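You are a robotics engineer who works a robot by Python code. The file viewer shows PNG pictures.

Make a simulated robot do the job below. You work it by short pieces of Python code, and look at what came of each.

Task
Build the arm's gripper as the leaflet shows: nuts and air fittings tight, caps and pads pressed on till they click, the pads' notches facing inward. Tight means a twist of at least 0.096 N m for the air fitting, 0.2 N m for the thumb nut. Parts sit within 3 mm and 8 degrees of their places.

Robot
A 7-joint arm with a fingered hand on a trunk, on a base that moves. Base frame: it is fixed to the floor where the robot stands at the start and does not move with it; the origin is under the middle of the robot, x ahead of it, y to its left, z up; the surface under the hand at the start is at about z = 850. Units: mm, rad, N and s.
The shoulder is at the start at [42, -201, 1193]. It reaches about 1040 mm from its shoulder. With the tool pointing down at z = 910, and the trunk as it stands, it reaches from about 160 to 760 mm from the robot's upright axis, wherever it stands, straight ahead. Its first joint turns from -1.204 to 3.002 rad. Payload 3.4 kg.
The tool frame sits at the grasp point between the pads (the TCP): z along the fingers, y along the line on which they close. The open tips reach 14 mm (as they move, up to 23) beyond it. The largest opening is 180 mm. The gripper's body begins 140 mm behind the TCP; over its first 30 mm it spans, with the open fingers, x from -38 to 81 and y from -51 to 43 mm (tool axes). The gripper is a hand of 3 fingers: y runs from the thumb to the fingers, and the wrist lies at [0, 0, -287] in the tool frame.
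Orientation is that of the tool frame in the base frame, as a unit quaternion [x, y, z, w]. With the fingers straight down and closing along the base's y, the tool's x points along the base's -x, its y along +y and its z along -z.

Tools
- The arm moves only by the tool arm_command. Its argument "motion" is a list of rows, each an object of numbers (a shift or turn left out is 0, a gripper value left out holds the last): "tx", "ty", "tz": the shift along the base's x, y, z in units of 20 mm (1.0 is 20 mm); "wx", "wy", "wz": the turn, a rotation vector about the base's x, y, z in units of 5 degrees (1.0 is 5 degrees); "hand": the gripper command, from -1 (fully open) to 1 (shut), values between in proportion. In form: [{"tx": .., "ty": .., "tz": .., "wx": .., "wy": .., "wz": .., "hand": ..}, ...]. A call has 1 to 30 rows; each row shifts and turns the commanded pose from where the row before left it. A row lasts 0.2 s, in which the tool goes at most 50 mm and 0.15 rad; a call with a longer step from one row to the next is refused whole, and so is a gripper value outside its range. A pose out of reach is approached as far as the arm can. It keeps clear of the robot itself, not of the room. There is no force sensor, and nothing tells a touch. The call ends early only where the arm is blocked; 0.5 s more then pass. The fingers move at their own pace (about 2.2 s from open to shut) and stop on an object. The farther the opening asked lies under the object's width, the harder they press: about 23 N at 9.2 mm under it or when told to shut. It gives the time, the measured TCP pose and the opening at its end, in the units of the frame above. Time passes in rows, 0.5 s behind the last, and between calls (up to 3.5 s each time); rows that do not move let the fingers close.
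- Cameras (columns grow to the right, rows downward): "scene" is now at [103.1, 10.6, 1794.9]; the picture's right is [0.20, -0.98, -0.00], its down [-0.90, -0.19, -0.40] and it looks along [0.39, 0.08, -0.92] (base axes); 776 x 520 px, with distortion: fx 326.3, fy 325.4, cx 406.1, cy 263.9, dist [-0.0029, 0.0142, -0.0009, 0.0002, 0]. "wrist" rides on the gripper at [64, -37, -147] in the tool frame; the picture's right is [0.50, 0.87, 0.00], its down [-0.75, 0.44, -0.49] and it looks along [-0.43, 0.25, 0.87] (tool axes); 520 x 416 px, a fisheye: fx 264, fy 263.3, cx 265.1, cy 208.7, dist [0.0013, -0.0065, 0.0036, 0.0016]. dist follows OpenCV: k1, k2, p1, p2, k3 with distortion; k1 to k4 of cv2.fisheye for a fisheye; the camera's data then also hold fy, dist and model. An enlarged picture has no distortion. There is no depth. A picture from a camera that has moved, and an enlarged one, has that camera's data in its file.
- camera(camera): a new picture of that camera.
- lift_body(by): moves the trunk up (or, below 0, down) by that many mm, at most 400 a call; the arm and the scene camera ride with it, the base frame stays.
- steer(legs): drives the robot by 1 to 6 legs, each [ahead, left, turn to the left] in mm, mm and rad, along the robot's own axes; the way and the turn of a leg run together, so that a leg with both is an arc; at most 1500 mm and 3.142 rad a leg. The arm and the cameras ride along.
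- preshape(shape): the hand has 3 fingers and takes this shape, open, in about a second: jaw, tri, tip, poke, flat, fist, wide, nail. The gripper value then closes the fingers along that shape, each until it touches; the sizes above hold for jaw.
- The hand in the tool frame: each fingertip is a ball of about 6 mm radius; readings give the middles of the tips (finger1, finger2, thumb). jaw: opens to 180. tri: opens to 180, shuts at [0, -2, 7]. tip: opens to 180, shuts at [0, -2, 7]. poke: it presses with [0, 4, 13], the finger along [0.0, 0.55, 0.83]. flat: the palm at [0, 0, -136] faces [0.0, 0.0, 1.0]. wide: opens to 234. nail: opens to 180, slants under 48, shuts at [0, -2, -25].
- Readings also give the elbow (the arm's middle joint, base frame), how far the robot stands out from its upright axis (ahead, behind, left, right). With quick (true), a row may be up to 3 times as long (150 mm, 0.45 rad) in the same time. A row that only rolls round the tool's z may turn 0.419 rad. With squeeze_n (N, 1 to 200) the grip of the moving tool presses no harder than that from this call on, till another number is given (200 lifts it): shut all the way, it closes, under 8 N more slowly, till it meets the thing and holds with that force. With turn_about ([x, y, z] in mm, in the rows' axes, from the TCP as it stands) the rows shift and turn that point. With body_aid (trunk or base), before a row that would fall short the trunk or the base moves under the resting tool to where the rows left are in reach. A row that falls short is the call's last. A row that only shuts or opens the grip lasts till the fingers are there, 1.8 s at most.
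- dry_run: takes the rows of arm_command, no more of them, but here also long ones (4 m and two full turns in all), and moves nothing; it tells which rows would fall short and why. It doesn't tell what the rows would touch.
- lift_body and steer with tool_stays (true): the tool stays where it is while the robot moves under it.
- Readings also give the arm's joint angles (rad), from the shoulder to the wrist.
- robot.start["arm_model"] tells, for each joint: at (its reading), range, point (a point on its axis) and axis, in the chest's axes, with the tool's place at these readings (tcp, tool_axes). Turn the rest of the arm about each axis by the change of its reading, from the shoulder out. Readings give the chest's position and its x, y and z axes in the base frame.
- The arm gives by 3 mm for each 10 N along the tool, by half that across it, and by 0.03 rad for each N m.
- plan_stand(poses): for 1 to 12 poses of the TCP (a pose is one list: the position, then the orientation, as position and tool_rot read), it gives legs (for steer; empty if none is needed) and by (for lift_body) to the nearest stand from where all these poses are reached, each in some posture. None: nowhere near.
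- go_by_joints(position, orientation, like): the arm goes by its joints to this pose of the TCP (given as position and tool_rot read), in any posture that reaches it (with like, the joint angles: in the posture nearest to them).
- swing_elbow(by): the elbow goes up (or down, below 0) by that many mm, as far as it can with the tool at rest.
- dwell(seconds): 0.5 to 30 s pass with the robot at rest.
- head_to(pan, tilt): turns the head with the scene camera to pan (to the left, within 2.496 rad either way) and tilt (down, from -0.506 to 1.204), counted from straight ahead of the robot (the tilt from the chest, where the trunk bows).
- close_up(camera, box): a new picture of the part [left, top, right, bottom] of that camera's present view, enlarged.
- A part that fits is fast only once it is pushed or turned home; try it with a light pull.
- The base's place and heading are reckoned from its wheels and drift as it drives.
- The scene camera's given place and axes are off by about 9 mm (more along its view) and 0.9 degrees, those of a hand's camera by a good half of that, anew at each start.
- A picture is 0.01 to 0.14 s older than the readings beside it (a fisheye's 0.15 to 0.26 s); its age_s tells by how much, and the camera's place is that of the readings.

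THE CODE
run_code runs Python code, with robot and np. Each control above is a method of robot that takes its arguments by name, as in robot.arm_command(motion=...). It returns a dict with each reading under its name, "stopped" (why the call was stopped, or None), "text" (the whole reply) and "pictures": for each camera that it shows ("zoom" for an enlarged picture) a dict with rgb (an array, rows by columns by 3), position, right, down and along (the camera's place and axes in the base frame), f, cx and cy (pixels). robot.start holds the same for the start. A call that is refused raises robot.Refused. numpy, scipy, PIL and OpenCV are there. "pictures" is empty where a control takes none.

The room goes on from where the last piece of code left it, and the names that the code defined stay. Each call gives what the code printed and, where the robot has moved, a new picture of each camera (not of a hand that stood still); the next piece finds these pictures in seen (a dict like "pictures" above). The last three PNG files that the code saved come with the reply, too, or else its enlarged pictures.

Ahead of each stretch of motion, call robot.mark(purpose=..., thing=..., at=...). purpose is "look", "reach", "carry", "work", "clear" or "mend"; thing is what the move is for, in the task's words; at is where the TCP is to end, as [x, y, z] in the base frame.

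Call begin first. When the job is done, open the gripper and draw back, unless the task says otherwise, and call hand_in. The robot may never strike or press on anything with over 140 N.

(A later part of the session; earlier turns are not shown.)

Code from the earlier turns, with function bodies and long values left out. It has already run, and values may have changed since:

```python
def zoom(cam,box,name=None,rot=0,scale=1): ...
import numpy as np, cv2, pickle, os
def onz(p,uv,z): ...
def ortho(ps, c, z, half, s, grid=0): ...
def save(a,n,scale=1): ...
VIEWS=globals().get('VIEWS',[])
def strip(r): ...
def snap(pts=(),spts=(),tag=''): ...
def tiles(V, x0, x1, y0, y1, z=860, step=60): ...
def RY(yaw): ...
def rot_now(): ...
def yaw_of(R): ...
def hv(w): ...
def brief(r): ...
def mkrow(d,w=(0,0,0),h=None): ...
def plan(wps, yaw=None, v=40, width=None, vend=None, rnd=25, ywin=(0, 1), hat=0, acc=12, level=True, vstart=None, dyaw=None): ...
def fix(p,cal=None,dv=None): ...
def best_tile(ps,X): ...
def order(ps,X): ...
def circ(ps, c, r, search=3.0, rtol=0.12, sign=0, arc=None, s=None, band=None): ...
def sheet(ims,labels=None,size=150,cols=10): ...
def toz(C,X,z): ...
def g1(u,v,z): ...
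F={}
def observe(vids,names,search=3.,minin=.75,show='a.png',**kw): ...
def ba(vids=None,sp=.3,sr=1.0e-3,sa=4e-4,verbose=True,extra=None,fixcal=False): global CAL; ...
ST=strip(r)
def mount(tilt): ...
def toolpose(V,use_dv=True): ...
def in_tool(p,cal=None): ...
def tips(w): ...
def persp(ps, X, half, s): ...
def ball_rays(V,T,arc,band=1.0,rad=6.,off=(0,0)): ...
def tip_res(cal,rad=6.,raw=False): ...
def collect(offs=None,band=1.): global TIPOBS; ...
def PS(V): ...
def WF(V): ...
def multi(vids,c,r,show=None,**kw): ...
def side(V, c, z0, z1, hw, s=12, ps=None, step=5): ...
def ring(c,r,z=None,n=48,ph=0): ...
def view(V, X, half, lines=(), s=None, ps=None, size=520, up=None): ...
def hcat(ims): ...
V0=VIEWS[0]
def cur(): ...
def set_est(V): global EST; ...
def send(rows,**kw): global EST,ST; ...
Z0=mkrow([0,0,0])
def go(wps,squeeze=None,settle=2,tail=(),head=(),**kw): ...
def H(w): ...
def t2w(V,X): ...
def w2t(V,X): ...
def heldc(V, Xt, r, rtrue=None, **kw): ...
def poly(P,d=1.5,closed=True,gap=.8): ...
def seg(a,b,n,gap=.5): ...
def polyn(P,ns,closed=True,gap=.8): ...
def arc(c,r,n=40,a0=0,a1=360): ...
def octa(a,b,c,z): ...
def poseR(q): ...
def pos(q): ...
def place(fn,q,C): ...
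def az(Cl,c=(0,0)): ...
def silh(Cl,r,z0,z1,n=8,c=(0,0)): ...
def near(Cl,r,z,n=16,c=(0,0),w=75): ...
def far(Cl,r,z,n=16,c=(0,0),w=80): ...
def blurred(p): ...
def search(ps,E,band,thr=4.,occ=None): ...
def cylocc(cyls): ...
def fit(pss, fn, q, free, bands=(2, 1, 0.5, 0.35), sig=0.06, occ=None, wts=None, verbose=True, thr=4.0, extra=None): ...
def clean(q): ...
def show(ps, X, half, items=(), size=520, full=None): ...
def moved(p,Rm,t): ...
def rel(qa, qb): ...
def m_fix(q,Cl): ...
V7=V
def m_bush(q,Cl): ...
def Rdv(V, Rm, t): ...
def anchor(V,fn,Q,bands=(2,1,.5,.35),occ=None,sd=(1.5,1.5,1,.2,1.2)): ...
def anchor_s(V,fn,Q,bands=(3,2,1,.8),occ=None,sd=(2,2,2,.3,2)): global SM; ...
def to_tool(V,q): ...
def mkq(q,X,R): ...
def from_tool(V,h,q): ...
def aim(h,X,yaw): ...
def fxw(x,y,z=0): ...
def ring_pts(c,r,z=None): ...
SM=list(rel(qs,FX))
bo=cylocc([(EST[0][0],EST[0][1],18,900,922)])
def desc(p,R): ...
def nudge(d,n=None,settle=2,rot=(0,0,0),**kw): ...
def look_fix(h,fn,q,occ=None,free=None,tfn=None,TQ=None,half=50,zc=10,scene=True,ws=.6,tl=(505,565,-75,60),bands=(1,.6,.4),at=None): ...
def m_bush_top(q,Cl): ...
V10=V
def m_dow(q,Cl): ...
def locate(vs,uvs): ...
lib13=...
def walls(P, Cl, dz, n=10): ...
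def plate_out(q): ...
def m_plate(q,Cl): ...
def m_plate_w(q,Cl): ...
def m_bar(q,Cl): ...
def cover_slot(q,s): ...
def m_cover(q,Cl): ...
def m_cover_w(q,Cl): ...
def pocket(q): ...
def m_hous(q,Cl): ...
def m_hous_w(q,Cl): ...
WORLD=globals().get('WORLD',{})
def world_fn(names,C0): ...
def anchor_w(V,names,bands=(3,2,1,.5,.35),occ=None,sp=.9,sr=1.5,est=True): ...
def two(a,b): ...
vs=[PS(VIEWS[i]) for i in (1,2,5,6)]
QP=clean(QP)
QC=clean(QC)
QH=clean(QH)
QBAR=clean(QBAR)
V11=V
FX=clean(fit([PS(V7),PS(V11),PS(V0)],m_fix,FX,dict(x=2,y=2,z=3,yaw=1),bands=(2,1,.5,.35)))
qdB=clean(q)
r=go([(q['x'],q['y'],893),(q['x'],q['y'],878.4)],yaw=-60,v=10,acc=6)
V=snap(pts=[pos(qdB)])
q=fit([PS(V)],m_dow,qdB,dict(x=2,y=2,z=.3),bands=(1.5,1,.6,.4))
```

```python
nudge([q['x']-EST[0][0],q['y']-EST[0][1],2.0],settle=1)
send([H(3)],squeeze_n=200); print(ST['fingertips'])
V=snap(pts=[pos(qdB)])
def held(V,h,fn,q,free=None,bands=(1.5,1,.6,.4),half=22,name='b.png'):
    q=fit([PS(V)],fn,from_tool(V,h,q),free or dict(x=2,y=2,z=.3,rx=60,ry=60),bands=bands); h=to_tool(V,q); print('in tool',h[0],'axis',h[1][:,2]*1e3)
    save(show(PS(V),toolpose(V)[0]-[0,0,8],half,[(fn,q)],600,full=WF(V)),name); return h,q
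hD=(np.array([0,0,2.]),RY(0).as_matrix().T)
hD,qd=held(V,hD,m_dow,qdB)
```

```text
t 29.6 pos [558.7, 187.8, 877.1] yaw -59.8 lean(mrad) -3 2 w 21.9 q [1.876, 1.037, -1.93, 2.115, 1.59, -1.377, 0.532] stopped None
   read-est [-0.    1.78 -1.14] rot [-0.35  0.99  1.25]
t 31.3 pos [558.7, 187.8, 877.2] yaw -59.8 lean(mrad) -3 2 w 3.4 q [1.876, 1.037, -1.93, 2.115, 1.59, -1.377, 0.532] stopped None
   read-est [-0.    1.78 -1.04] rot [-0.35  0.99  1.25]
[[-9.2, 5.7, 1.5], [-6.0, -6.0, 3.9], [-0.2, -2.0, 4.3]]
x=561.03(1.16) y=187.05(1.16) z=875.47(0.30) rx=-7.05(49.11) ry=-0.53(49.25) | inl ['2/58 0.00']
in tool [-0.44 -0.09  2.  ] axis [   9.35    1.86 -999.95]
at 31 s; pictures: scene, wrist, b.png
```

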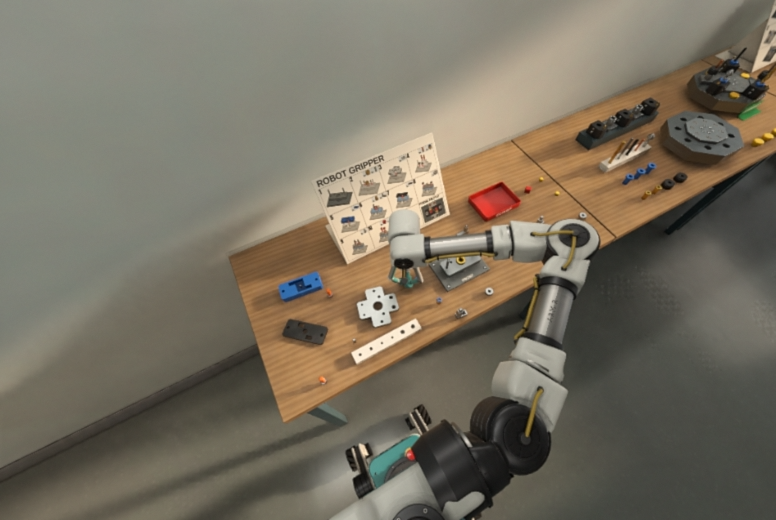

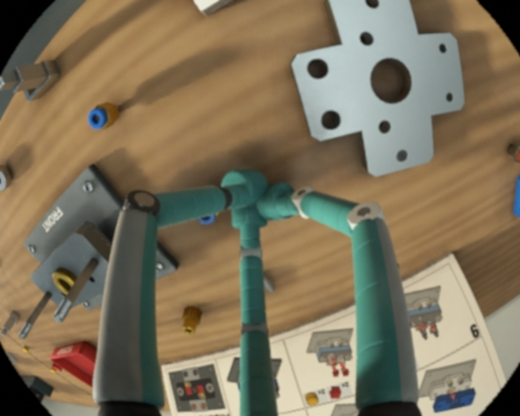

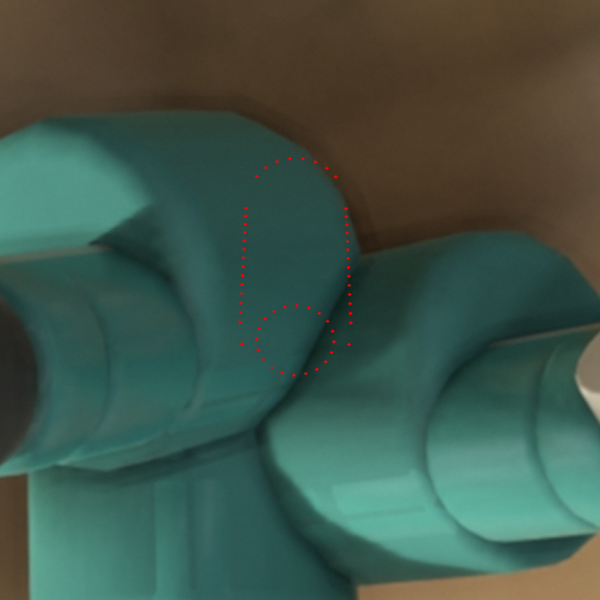

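```python
print(r['text'][:0]); print(ST)
a=zoom('wrist',[225,240,311,326])['rgb']; b=zoom('scene',[365,245,445,300])['rgb']
save(hcat([a,b]),'a.png')
print(onz(WF(V),np.array([268,285.]),854))
```

```text
{'stopped': None, 'text': "t: 31.3\nposition: [558.7, 187.8, 877.2]\ntool_rot: [0.499, 0.867, 0.0, -0.002]\nwidth: 3.4\nshape: jaw\nfingertips: [[-9.2, 5.7, 1.5], [-6.0, -6.0, 3.9], [-0.2, -2.0, 4.3]]\njoint angles: [1.876, 1.037, -1.93, 2.115, 1.59, -1.377, 0.532]\nelbow: [300.9, -62.1, 1237.1]\njoints allow a turn about the tool's z of: [2.443, -3.491]\ntrunk travel left (down, up): [-300.0, 242.0]\nrobot x, y, heading: [36.1, 454.0, 0.002]\nstands out: [574.0, 267.0, 260.0, 600.0]\nchest position: [64.5, 448.0, 1196.4]\nchest axes: [[0.9973, 0.0032, -0.0728], [-0.0028, 1.0, 0.0049], [0.0728, -0.0047, 0.9973]]\nhead pan, tilt: [-0.499, 1.03]", 't': 31.3, 'position': [558.7, 187.8, 877.2], 'tool_rot': [0.499, 0.867, 0.0, -0.002], 'width': 3.4, 'shape': 'jaw', 'fingertips': [[-9.2, 5.7, 1.5], [-6.0, -6.0, 3.9], [-0.2, -2.0, 4.3]], 'joint angles': [1.876, 1.037, -1.93, 2.115, 1.59, -1.377, 0.532], 'elbow': [300.9, -62.1, 1237.1], "joints allow a turn about the tool's z of": [2.443, -3.491], 'trunk travel left (down, up)': [-300.0, 242.0], 'robot x, y, heading': [36.1, 454.0, 0.002], 'stands out': [574.0, 267.0, 260.0, 600.0], 'chest position': [64.5, 448.0, 1196.4], 'chest axes': [[0.9973, 0.0032, -0.0728], [-0.0028, 1.0, 0.0049], [0.0728, -0.0047, 0.9973]], 'head pan, tilt': [-0.499, 1.03]}
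[655.61 138.73 854.  ]
at 33 s; pictures: a.png
```

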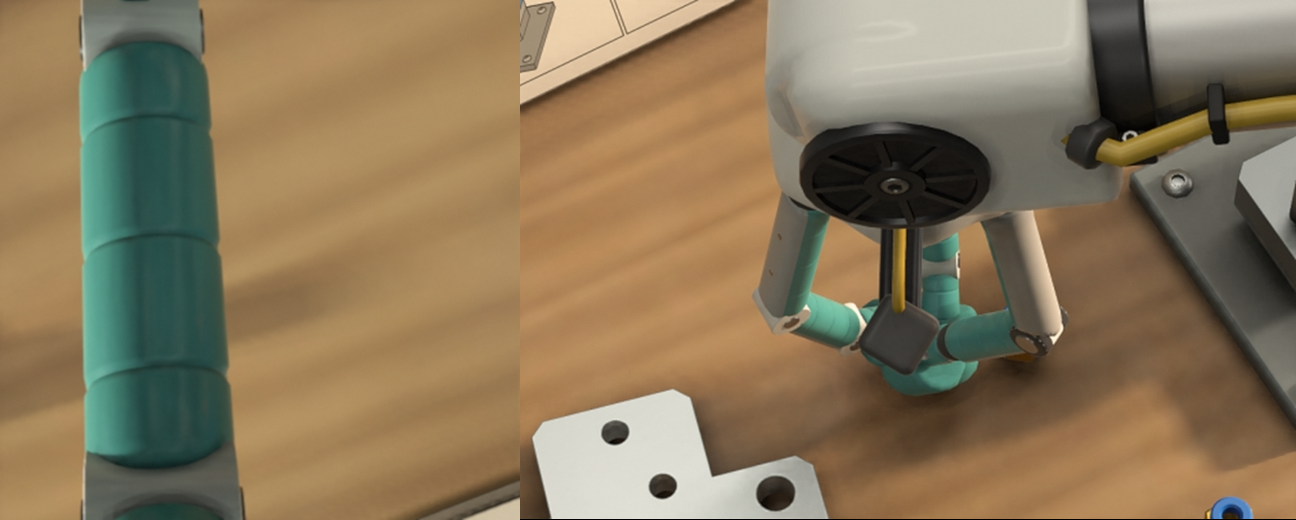

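```python
V=snap(spts=[(650,150,850),(650,0,850),(650,300,850),(740,100,850)]); tiles(V,560,800,-150,400,z=854,step=70)
save(V['w']['rgb'],'a.png',2)
save(ortho([WF(V)]+PS(V),(670,130),854,(130,280),2.6,50),'b.png')
save(ortho([moved(p,*SM) for p in [V['s']]+V['sz']],(650,130),854,(150,280),2.6,50),'c.png')
```

```text
at 36 s; pictures: a.png, b.png, c.png
```

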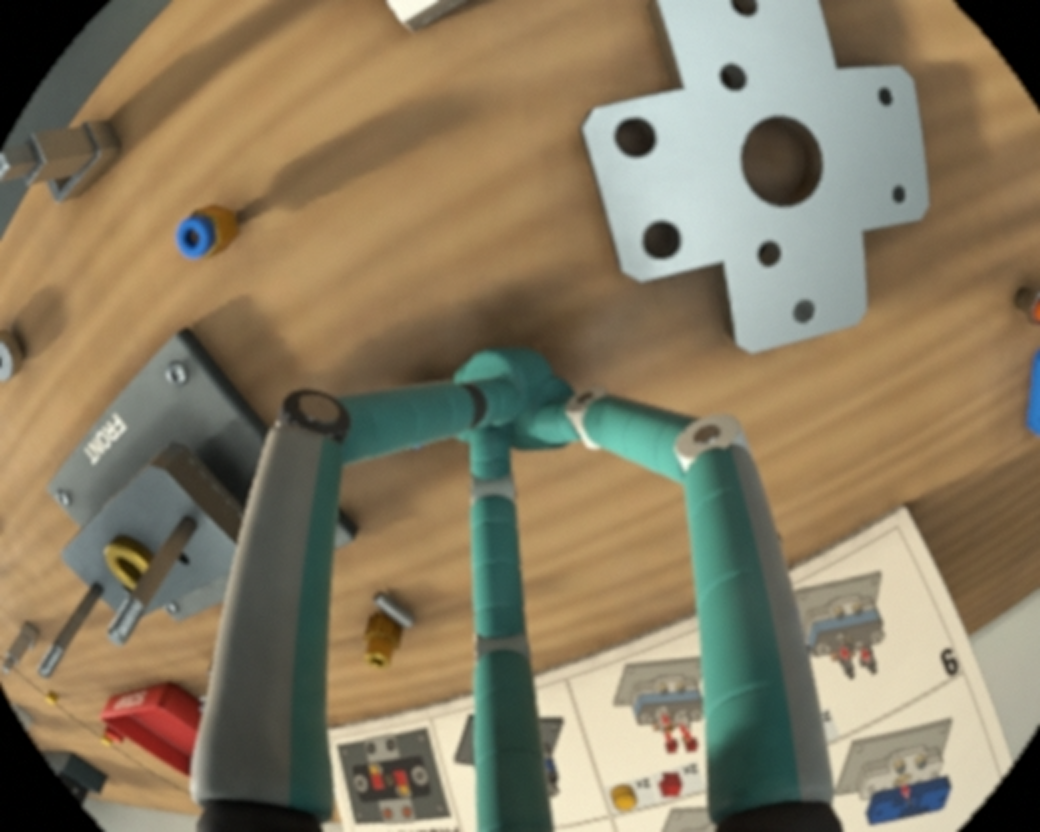

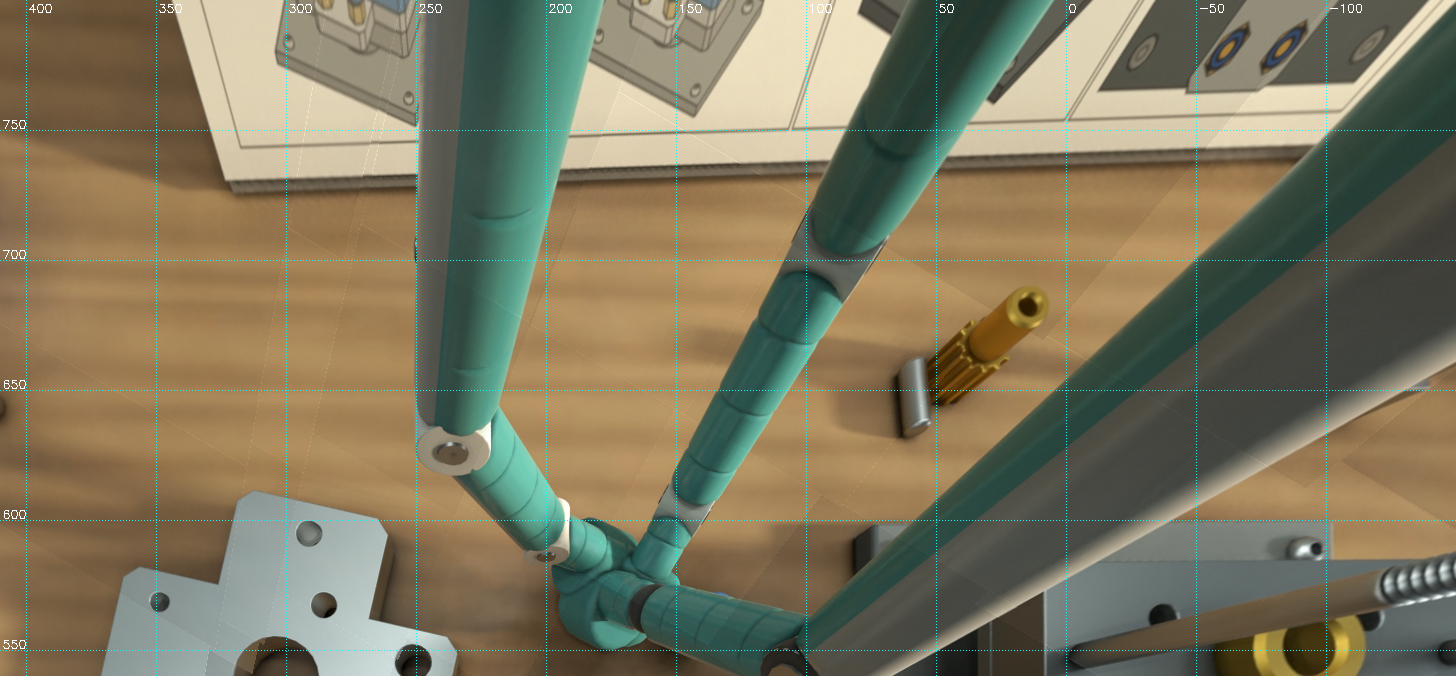

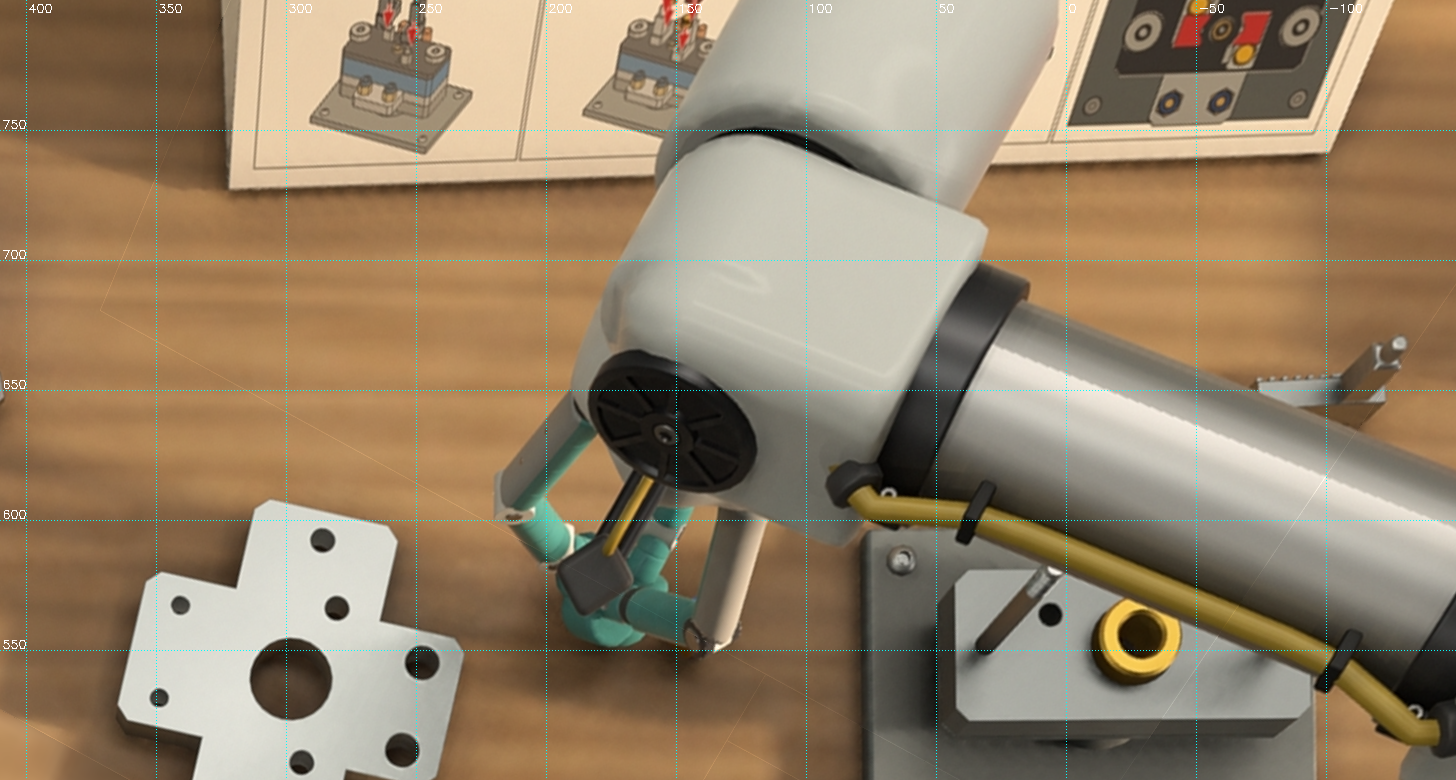

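```python
robot.mark(purpose="mend",thing="dowel pin",at=[559,186,920])
r=robot.dwell(seconds=0.5); print(r['fingertips'],r['width'])
send([H(22)],squeeze_n=3); print(ST['fingertips'])
qdA=dict(x=467.36,y=408.94,z=876.5,r1=2.75,h=26)
robot.mark(purpose="reach",thing="dowel pin",at=[467.4,408.9,879])
r=go([EST[0]+[0,0,55],(467.4,408.9,935),(467.4,408.9,900)],yaw=-30,ywin=(.15,.85),rnd=35)
print(ST['fingertips'])
V=snap(pts=[pos(qdA)],spts=[(647,58,855),(554,146,860)]); tiles(V,415,430,300,420,z=866,step=70); tiles(V,470,600,260,360,z=864,step=70); tiles(V,510,600,460,560,z=858,step=70)
anchor_w(V,['plate','bar','cover']); print(desc(*toolpose(V)))
q=fit([PS(V)],m_dow,qdA,dict(x=2,y=2,z=.3),bands=(1.5,1,.6,.4)); print('in tool',to_tool(V,q)[0])
save(show(PS(V),pos(q),45,[(m_dow,q)],700,full=WF(V)),'a.png')
save(hcat([p['rgb'] for p in V['sz']]),'b.png')
```

```text
[[-15.1, 1.6, 1.4], [-2.0, -12.1, 4.8], [0.0, 4.6, 4.5]] 0.1
t 37.3 pos [558.8, 187.8, 877.2] yaw -59.8 lean(mrad) -3 2 w 22.6 q [1.876, 1.037, -1.93, 2.115, 1.59, -1.377, 0.532] stopped None
   read-est [ 0.1   1.78 -1.04] rot [-0.35  0.99  1.25]
[[14.3, 8.9, 7.3], [-15.5, 8.0, 6.4], [-0.3, -16.8, 6.0]]
t 40.2 pos [466.2, 409.4, 899.6] yaw -30.3 lean(mrad) 1 -2 w 23.0 q [1.89, 0.609, -1.85, 2.332, 1.625, -1.339, 0.649] stopped None
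   read-est [-1.2  0.5 -0.4] rot [-2.45 -1.41 -4.69]
[[14.3, 8.9, 7.3], [-14.6, 8.6, 6.5], [-0.3, -16.8, 6.0]]
x=389.23(0.13) y=413.35(0.14) z=1051.93(0.13) yaw=-0.10(0.02) rx=2.04(0.53) ry=-0.55(0.63) | inl ['412/852 0.08']
[467.54 408.43 899.73] yaw -30.27 tilt [-2.33 -2.81]
x=467.23(0.14) y=408.54(0.05) z=876.49(0.29) | inl ['44/58 0.08']
in tool [ 0.4  -0.04 23.25]
at 40 s; pictures: scene, wrist, a.png, b.png
```

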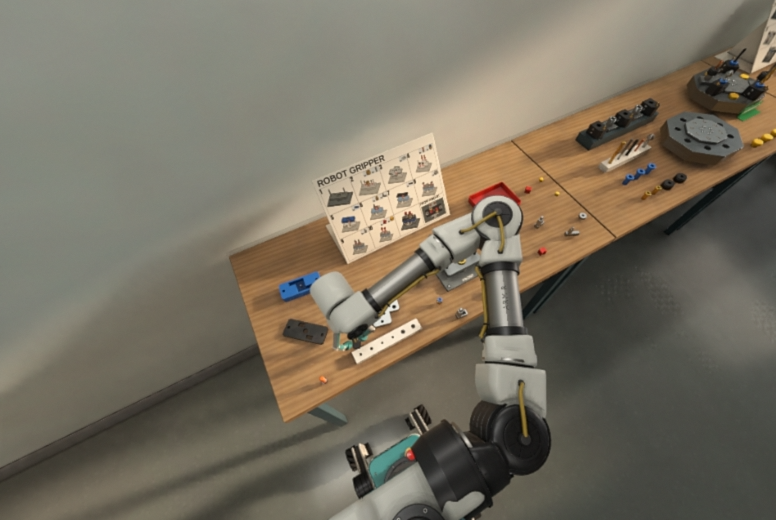

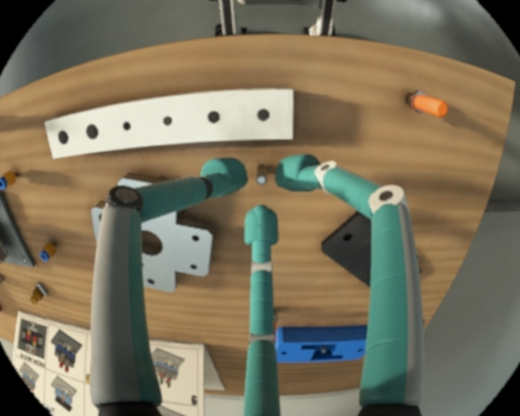

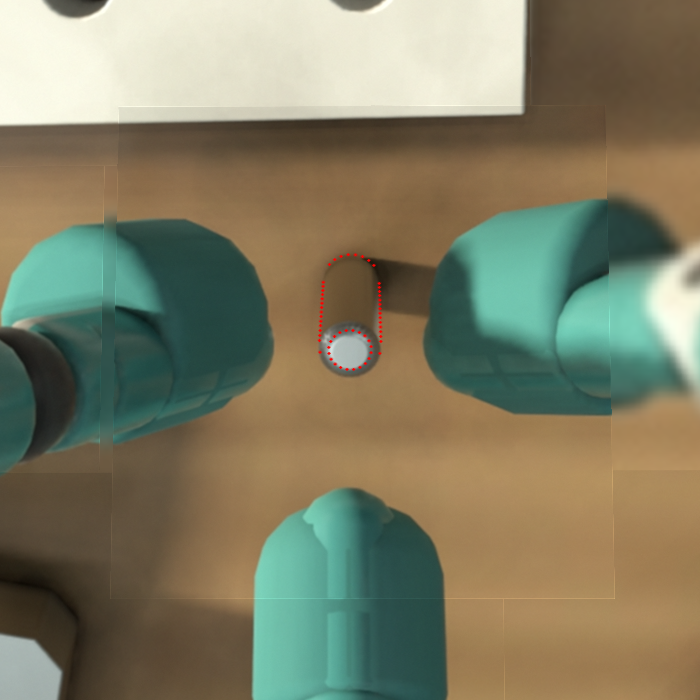

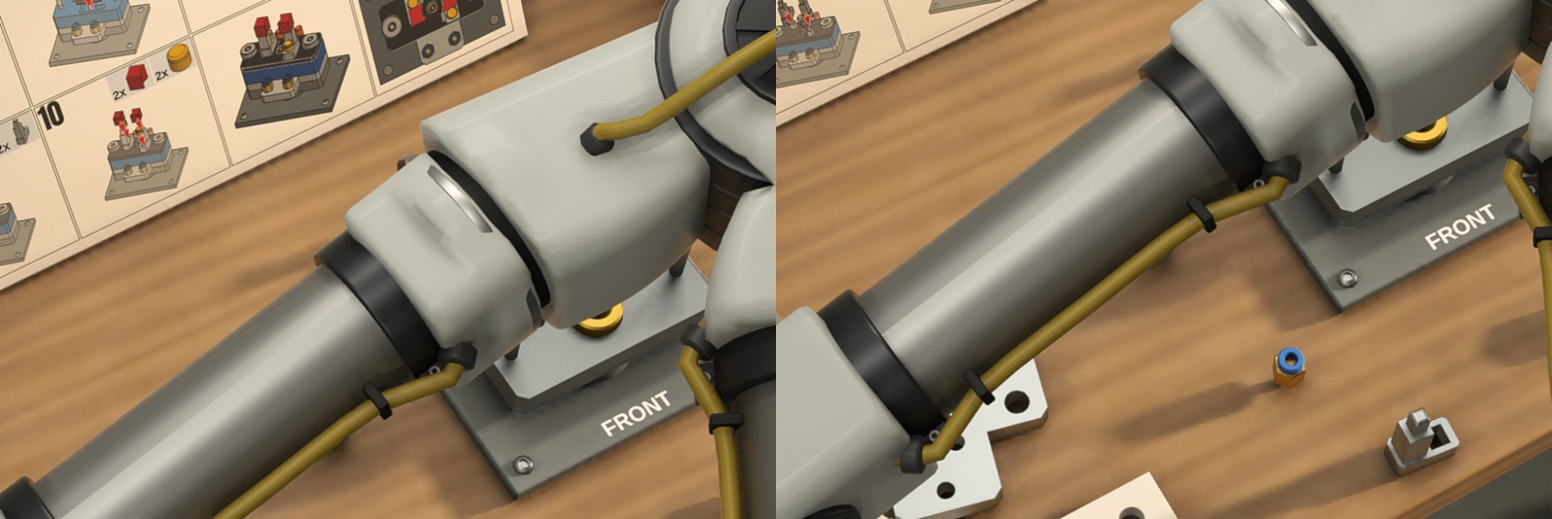

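```python
qdA=clean(q)
r=go([(q['x'],q['y'],880.0)],yaw=-30,v=8,acc=5,width=15,hat=.5)
V=snap(pts=[pos(qdA)]); tiles(V,415,430,300,420,z=866,step=70);  anchor_w(V,['bar']); print(desc(*toolpose(V)))
q=fit([PS(V)],m_dow,qdA,dict(x=2,y=2,z=.3),bands=(1.5,1,.6,.4)); ht=to_tool(V,q)[0]; print('in tool',ht,ST['fingertips'])
d=np.array([q['x'],q['y'],878.2])-EST[0]; print(d)
if np.hypot(*d[:2])>.35 or abs(d[2])>1: nudge(d,settle=1)
send([H(6)],squeeze_n=3); print(ST['fingertips'])
V=snap(pts=[pos(qdA)]); hD=(np.array([0,0,1.7]),RY(0).as_matrix().T)
hD,qd=held(V,hD,m_dow,qdA)
```

```text
t 41.7 pos [465.5, 409.6, 880.1] yaw -29.7 lean(mrad) 1 2 w 15.2 q [1.854, 0.606, -1.876, 2.33, 1.571, -1.321, 0.651] stopped None
   read-est [-1.73  1.06  0.1 ] rot [ 1.93 -0.52  6.  ]
x=391.44(0.25) y=409.06(0.22) z=1030.77(0.25) yaw=-0.02(0.04) rx=-0.40(1.29) ry=-0.21(1.44) | inl ['104/144 0.10']
[467.14 408.05 879.51] yaw -29.84 tilt [ 1.8  -0.22]
x=467.45(0.17) y=408.27(0.04) z=876.50(0.29) | inl ['41/58 0.07']
in tool [-0.16  0.34  3.01] [[12.1, 7.3, 6.7], [-12.3, 6.8, 7.4], [-0.4, -14.6, 7.2]]
[ 0.31  0.22 -1.31]
t 42.3 pos [467.0, 409.8, 877.8] yaw -29.7 lean(mrad) 1 2 w 15.2 q [1.852, 0.604, -1.876, 2.328, 1.569, -1.321, 0.649] stopped None
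   read-est [-0.45  1.53 -0.4 ] rot [ 0.13 -0.3   3.12]
t 43.3 pos [467.1, 409.9, 877.7] yaw -29.7 lean(mrad) 1 2 w 8.5 q [1.852, 0.604, -1.878, 2.328, 1.567, -1.321, 0.649] stopped None
   read-est [-0.35  1.63 -0.5 ] rot [ 0.13 -0.3   3.12]
[[7.2, 4.1, 6.6], [-8.5, 4.7, 7.4], [-0.3, -9.6, 7.3]]
x=467.38(0.17) y=408.72(0.09) z=877.99(0.30) rx=-20.45(15.08) ry=19.00(8.28) | inl ['21/58 0.08']
in tool [-0.25 -0.47  1.7 ] axis [  -8.03   29.21 -999.54]
at 43 s; pictures: scene, wrist, b.png
```

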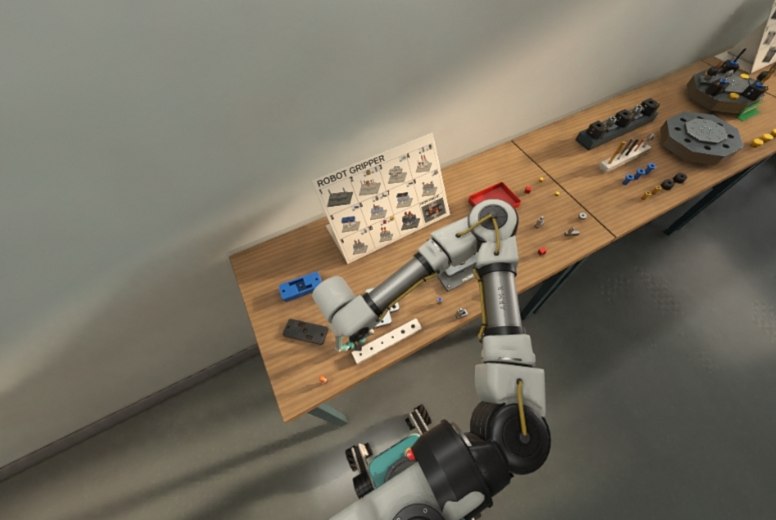

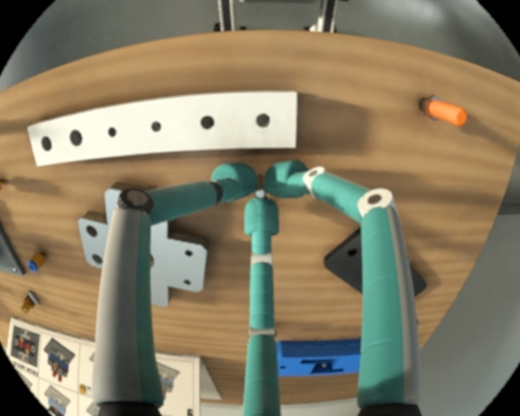

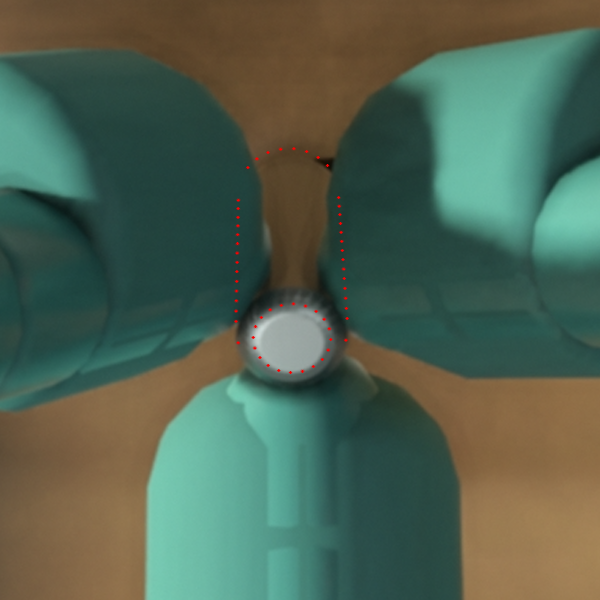

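```python
robot.mark(purpose="carry",thing="dowel pin",at=list(fxw(11,30,14)))
r=go([EST[0]+[0,0,30]],yaw=-30,v=8,acc=4); print(ST['fingertips'])
V=snap(pts=[EST[0]-[0,0,8]]); hD,qd=held(V,hD,m_dow,qdA)
```

```text
t 45.3 pos [468.3, 409.8, 910.4] yaw -29.7 lean(mrad) 1 2 w 9.6 q [1.915, 0.611, -1.84, 2.33, 1.658, -1.342, 0.632] stopped None
   read-est [0.85 1.53 2.2 ] rot [ 1.93 -0.52  6.  ]
[[7.0, 4.1, 5.9], [-7.9, 3.9, 6.1], [-0.3, -9.6, 7.3]]
x=467.83(0.18) y=407.91(0.10) z=907.27(0.30) rx=12.51(11.25) ry=-33.16(5.79) | inl ['24/58 0.07']
in tool [-0.46 -0.7   1.7 ] axis [  21.33  -24.75 -999.47]
at 45 s; pictures: scene, wrist, b.png
```

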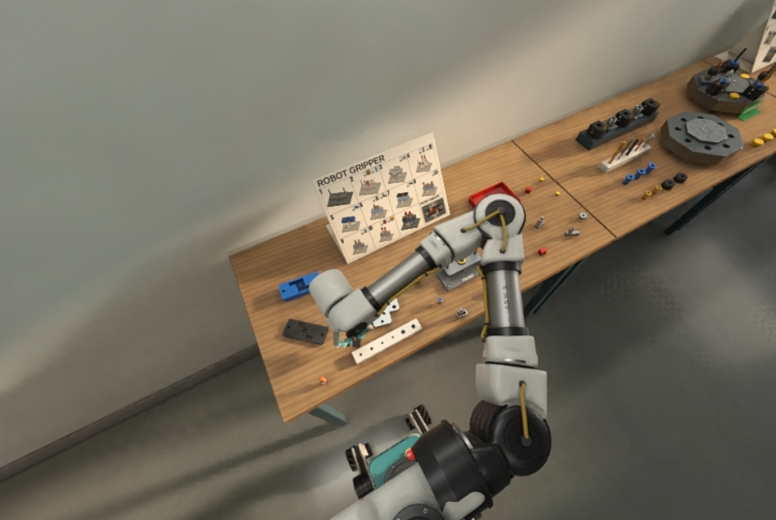

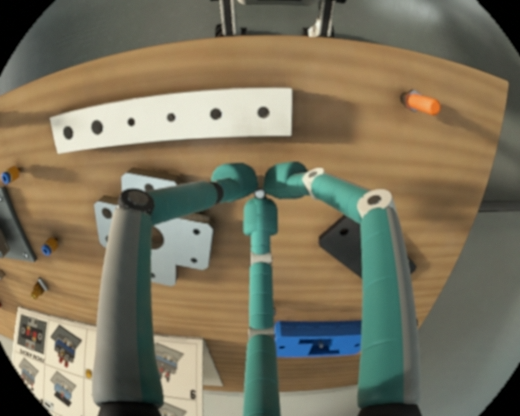

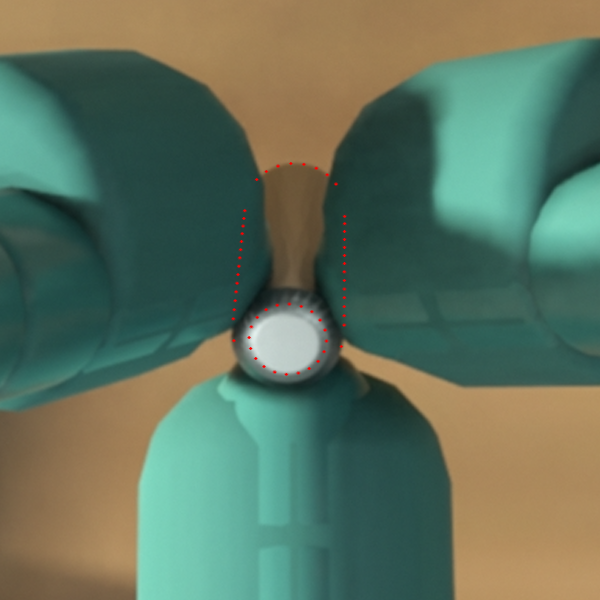

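```python
T=fxw(11,30,0); tgt=aim(hD,T+[0,0,26+6],38)
r=go([EST[0]+[0,0,50],(520,150,1000),(tgt[0],tgt[1],1000),tgt],yaw=38,ywin=(.08,.75),rnd=45,v=40,vend=3,acc=10); print(ST['fingertips'])
def m_fixb(q,Cl): 
    return np.vstack([polyn(octa(q['a'],q['b'],q['ch'],0),[4,24,4,56,4,24,4,56]),arc((q['dx'],30,0),4.5,28),arc((q['dx'],-30,0),4.5,28),arc((0,54,q['hs']),q['rs'],16),arc((0,-54,q['hs']),q['rs'],16)])
V,qd=look_fix(hD,m_dow,qdA,free=dict(x=2,y=2,z=.3,rx=50,ry=50),tfn=m_fixb,half=25,at=T+[0,0,15],bands=(1.5,1,.6,.4))
def tip_of(q,h): return pos(q)+poseR(q)@np.array([0,0,-h])
print('lower end',(tip_of(qd,26)-T))
```

```text
t 49.1 pos [543.3, 24.8, 929.7] yaw 37.9 lean(mrad) 0 0 w 8.4 q [1.892, 1.33, -1.78, 2.012, 1.632, -1.58, -1.553] stopped None
   read-est [-1.37  1.11  0.91] rot [-0.    0.   -1.39]
[[7.6, 4.0, 6.3], [-7.9, 3.9, 6.1], [0.1, -9.1, 7.4]]
x=533.67(0.03) y=-5.94(0.03) z=894.88(0.08) yaw=0.36(0.04) rx=0.69(0.81) ry=-0.79(0.76) | inl ['183/264 0.05']
tool [544.11  23.9  930.8 ] yaw 37.81 tilt [-0.17  1.41] vs est [-0.56  0.22  2.01] vs cam [ 1.01 -0.69  0.18]
x=533.58(0.43) y=-6.55(0.52) z=897.11(1.03) yaw=0.42(0.08) rx=-0.38(1.75) ry=0.01(1.81) | inl ['114/264 0.06']
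x=544.87(0.11) y=23.87(0.18) z=929.10(0.30) rx=11.22(9.72) ry=-41.47(9.00) | inl ['20/58 0.07']
x=544.89(0.10) y=23.92(0.17) z=929.07(0.27) rx=8.78(8.93) ry=-42.60(7.89) | inl ['20/58 0.07', '3/58 0.09']
part in fixture [10.42 30.5  33.97] in tool [-0.62 -0.46  1.73]
lower end [0.53 0.73 8.  ]
at 49 s; pictures: scene, wrist, a.png
```

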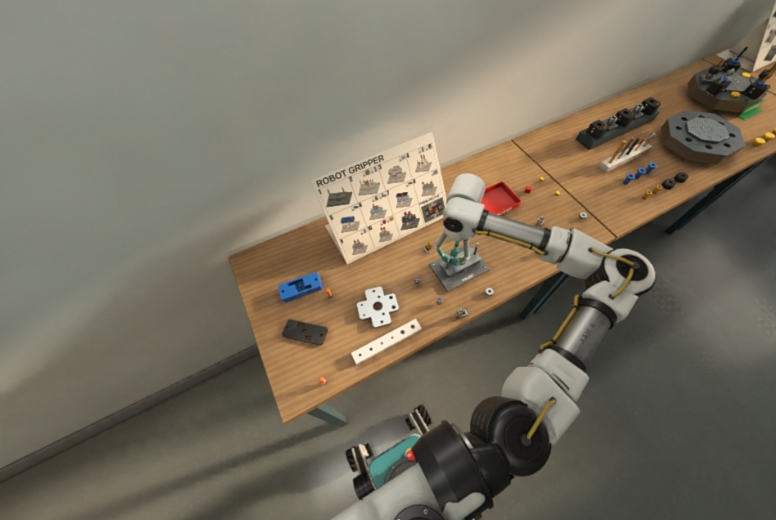

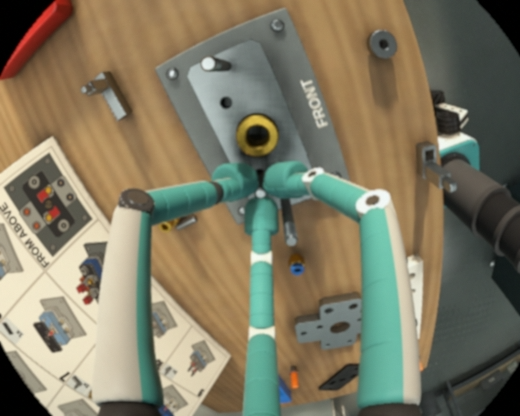

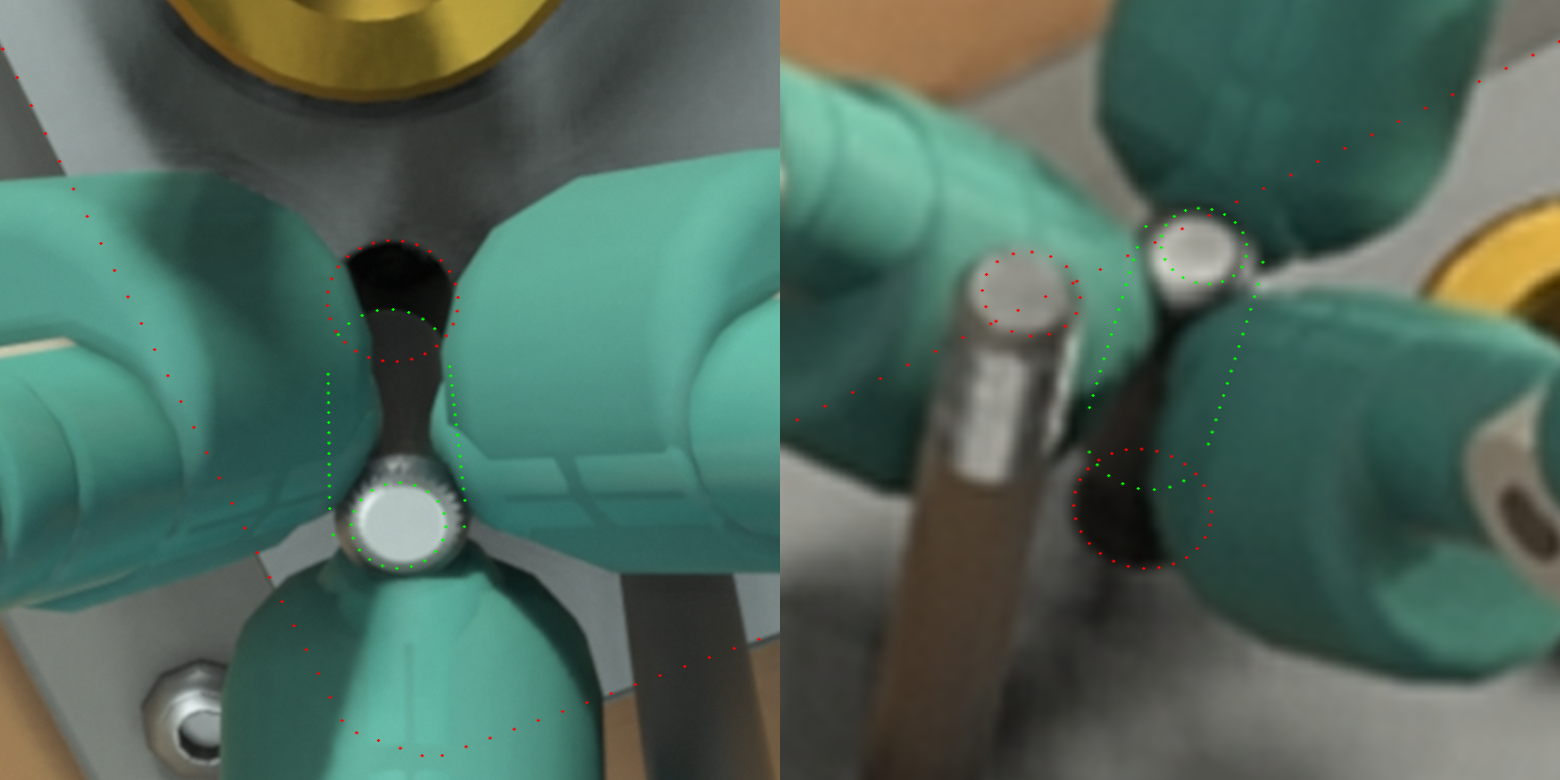

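```python
hD=to_tool(V,qd)
nudge(T+[0,0,1.5]-tip_of(qd,26))
V,qd=look_fix(hD,m_dow,qdA,free=dict(x=1,y=1,z=.3,rx=30,ry=30),tfn=m_fixb,half=25,at=T+[0,0,12],bands=(1,.6,.4))
print('lower end',(tip_of(qd,26)-T))
```

```text
t 50.2 pos [543.0, 25.2, 922.5] yaw 37.7 lean(mrad) -2 -1 w 8.4 q [1.88, 1.333, -1.784, 2.014, 1.621, -1.564, -1.553] stopped None
   read-est [-0.58  2.02 -1.8 ] rot [-0.48  0.49 -1.89]
x=532.37(0.03) y=-6.04(0.03) z=894.73(0.07) yaw=0.35(0.04) rx=0.53(0.79) ry=-0.86(0.79) | inl ['190/264 0.06']
tool [544.28  23.95 922.92] yaw 37.79 tilt [0.45 0.48] vs est [ 0.7   0.77 -1.39] vs cam [ 2.3  -0.59  0.34]
x=534.20(0.47) y=-5.53(0.45) z=896.27(1.13) yaw=0.31(0.08) rx=-0.70(1.78) ry=0.06(1.86) | inl ['110/264 0.08']
x=545.07(0.10) y=23.98(0.17) z=921.18(0.30) rx=8.80(8.57) ry=-43.78(8.21) | inl ['22/58 0.08']
x=545.06(0.10) y=23.97(0.16) z=921.18(0.27) rx=8.83(8.19) ry=-44.14(7.53) | inl ['22/58 0.08', '6/58 0.13']
part in fixture [10.6  30.56 26.09] in tool [-0.63 -0.46  1.73]
lower end [0.74 0.78 0.12]
at 50 s; pictures: scene, wrist, a.png
```

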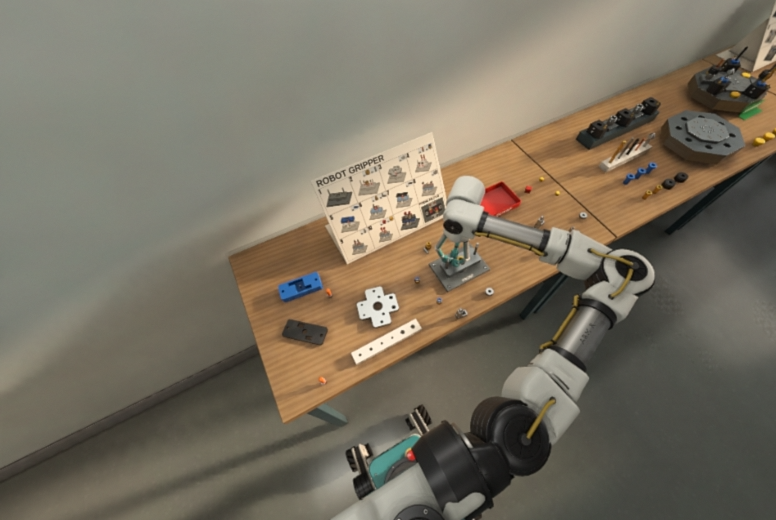

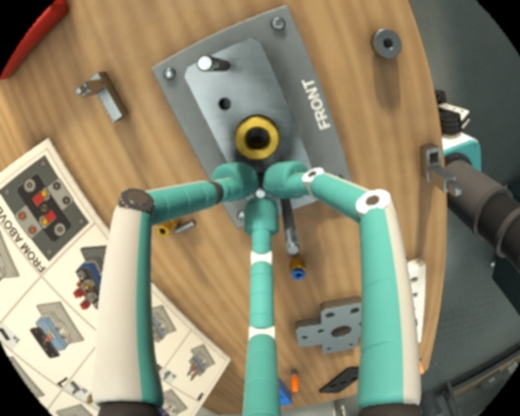

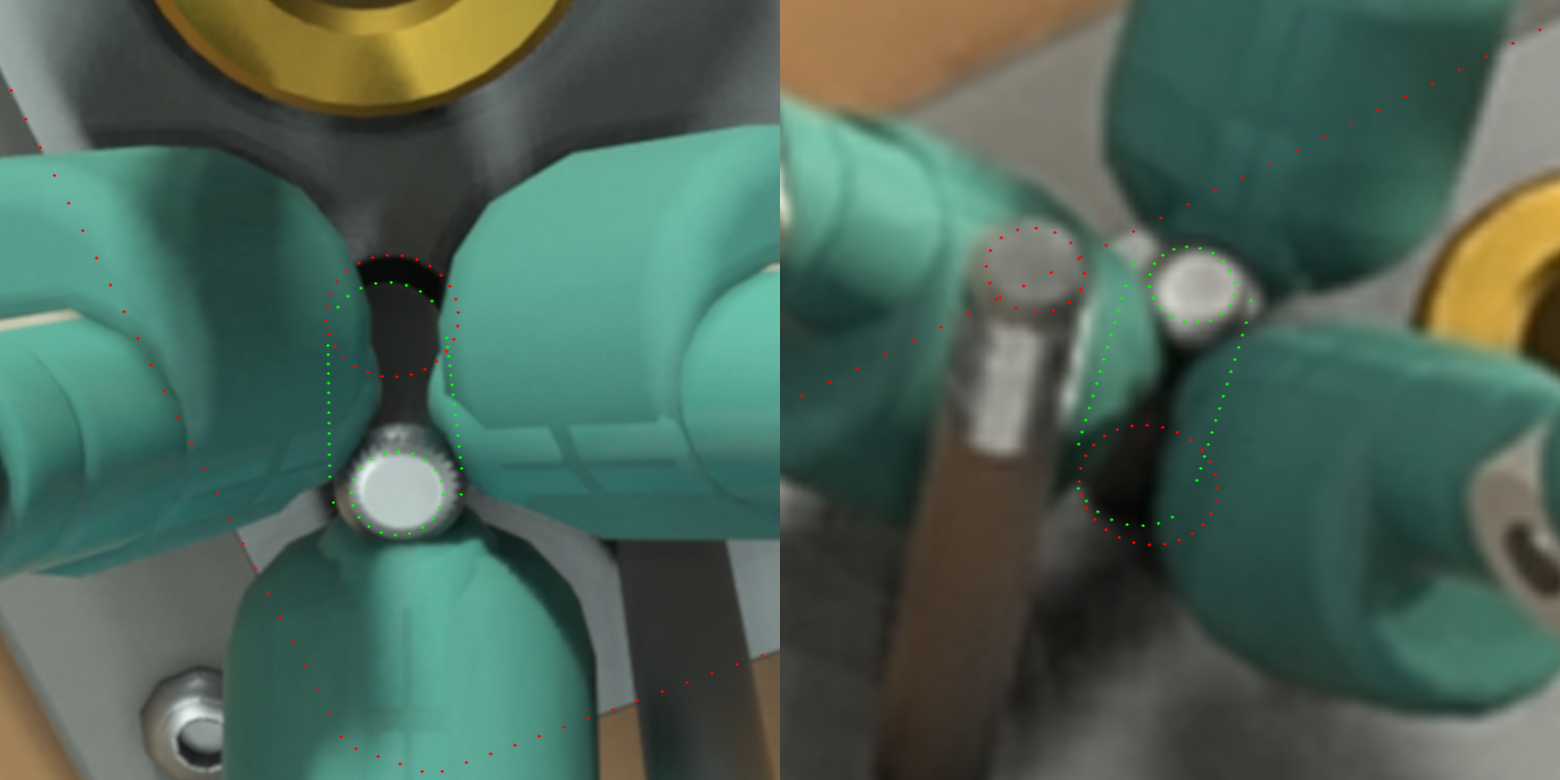

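```python
hD=to_tool(V,qd)
send([mkrow([-.7,-.75,-.3]),mkrow([0,0,-1.5]),mkrow([0.1,0,-2]),mkrow([0.1,0,-2]),Z0,Z0]); print(ST['fingertips'])
V,qd=look_fix(hD,m_dow,qdA,free=dict(x=1,y=1,z=.3,rx=30,ry=30),tfn=m_fixb,half=25,at=T+[0,0,12],bands=(1,.6,.4))
print('lower end',(tip_of(qd,26)-T))
```

```text
t 51.5 pos [544.3, 24.3, 916.5] yaw 37.7 lean(mrad) -2 -1 w 9.4 q [1.868, 1.335, -1.787, 2.014, 1.613, -1.552, -1.555] stopped None
   read-est [ 0.52  1.1  -0.62] rot [-1.1   1.41 -1.51]
[[7.4, 3.7, 6.7], [-7.9, 3.9, 6.1], [0.1, -9.1, 7.4]]
x=534.38(0.03) y=-5.59(0.03) z=895.29(0.07) yaw=0.41(0.04) rx=-0.21(0.81) ry=-0.37(0.78) | inl ['178/264 0.05']
tool [543.98  22.76 916.72] yaw 37.76 tilt [-1.02  0.46] vs est [ 0.19 -0.44 -0.4 ] vs cam [ 0.31 -1.07 -0.19]
x=533.87(0.36) y=-6.02(0.39) z=897.04(0.87) yaw=0.30(0.08) rx=-1.01(1.65) ry=0.78(1.79) | inl ['122/264 0.08']
x=544.89(0.10) y=22.70(0.17) z=914.99(0.30) rx=12.04(25.64) ry=-52.27(16.70) | inl ['18/58 0.10']
x=544.89(0.10) y=22.69(0.17) z=915.00(0.28) rx=14.92(10.27) ry=-60.09(12.14) | inl ['17/58 0.08', '3/58 0.12']
part in fixture [10.42 29.28 19.9 ] in tool [-0.68 -0.61  1.73]
lower end [ 0.98 -0.34 -6.05]
at 52 s; pictures: scene, wrist, a.png
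```

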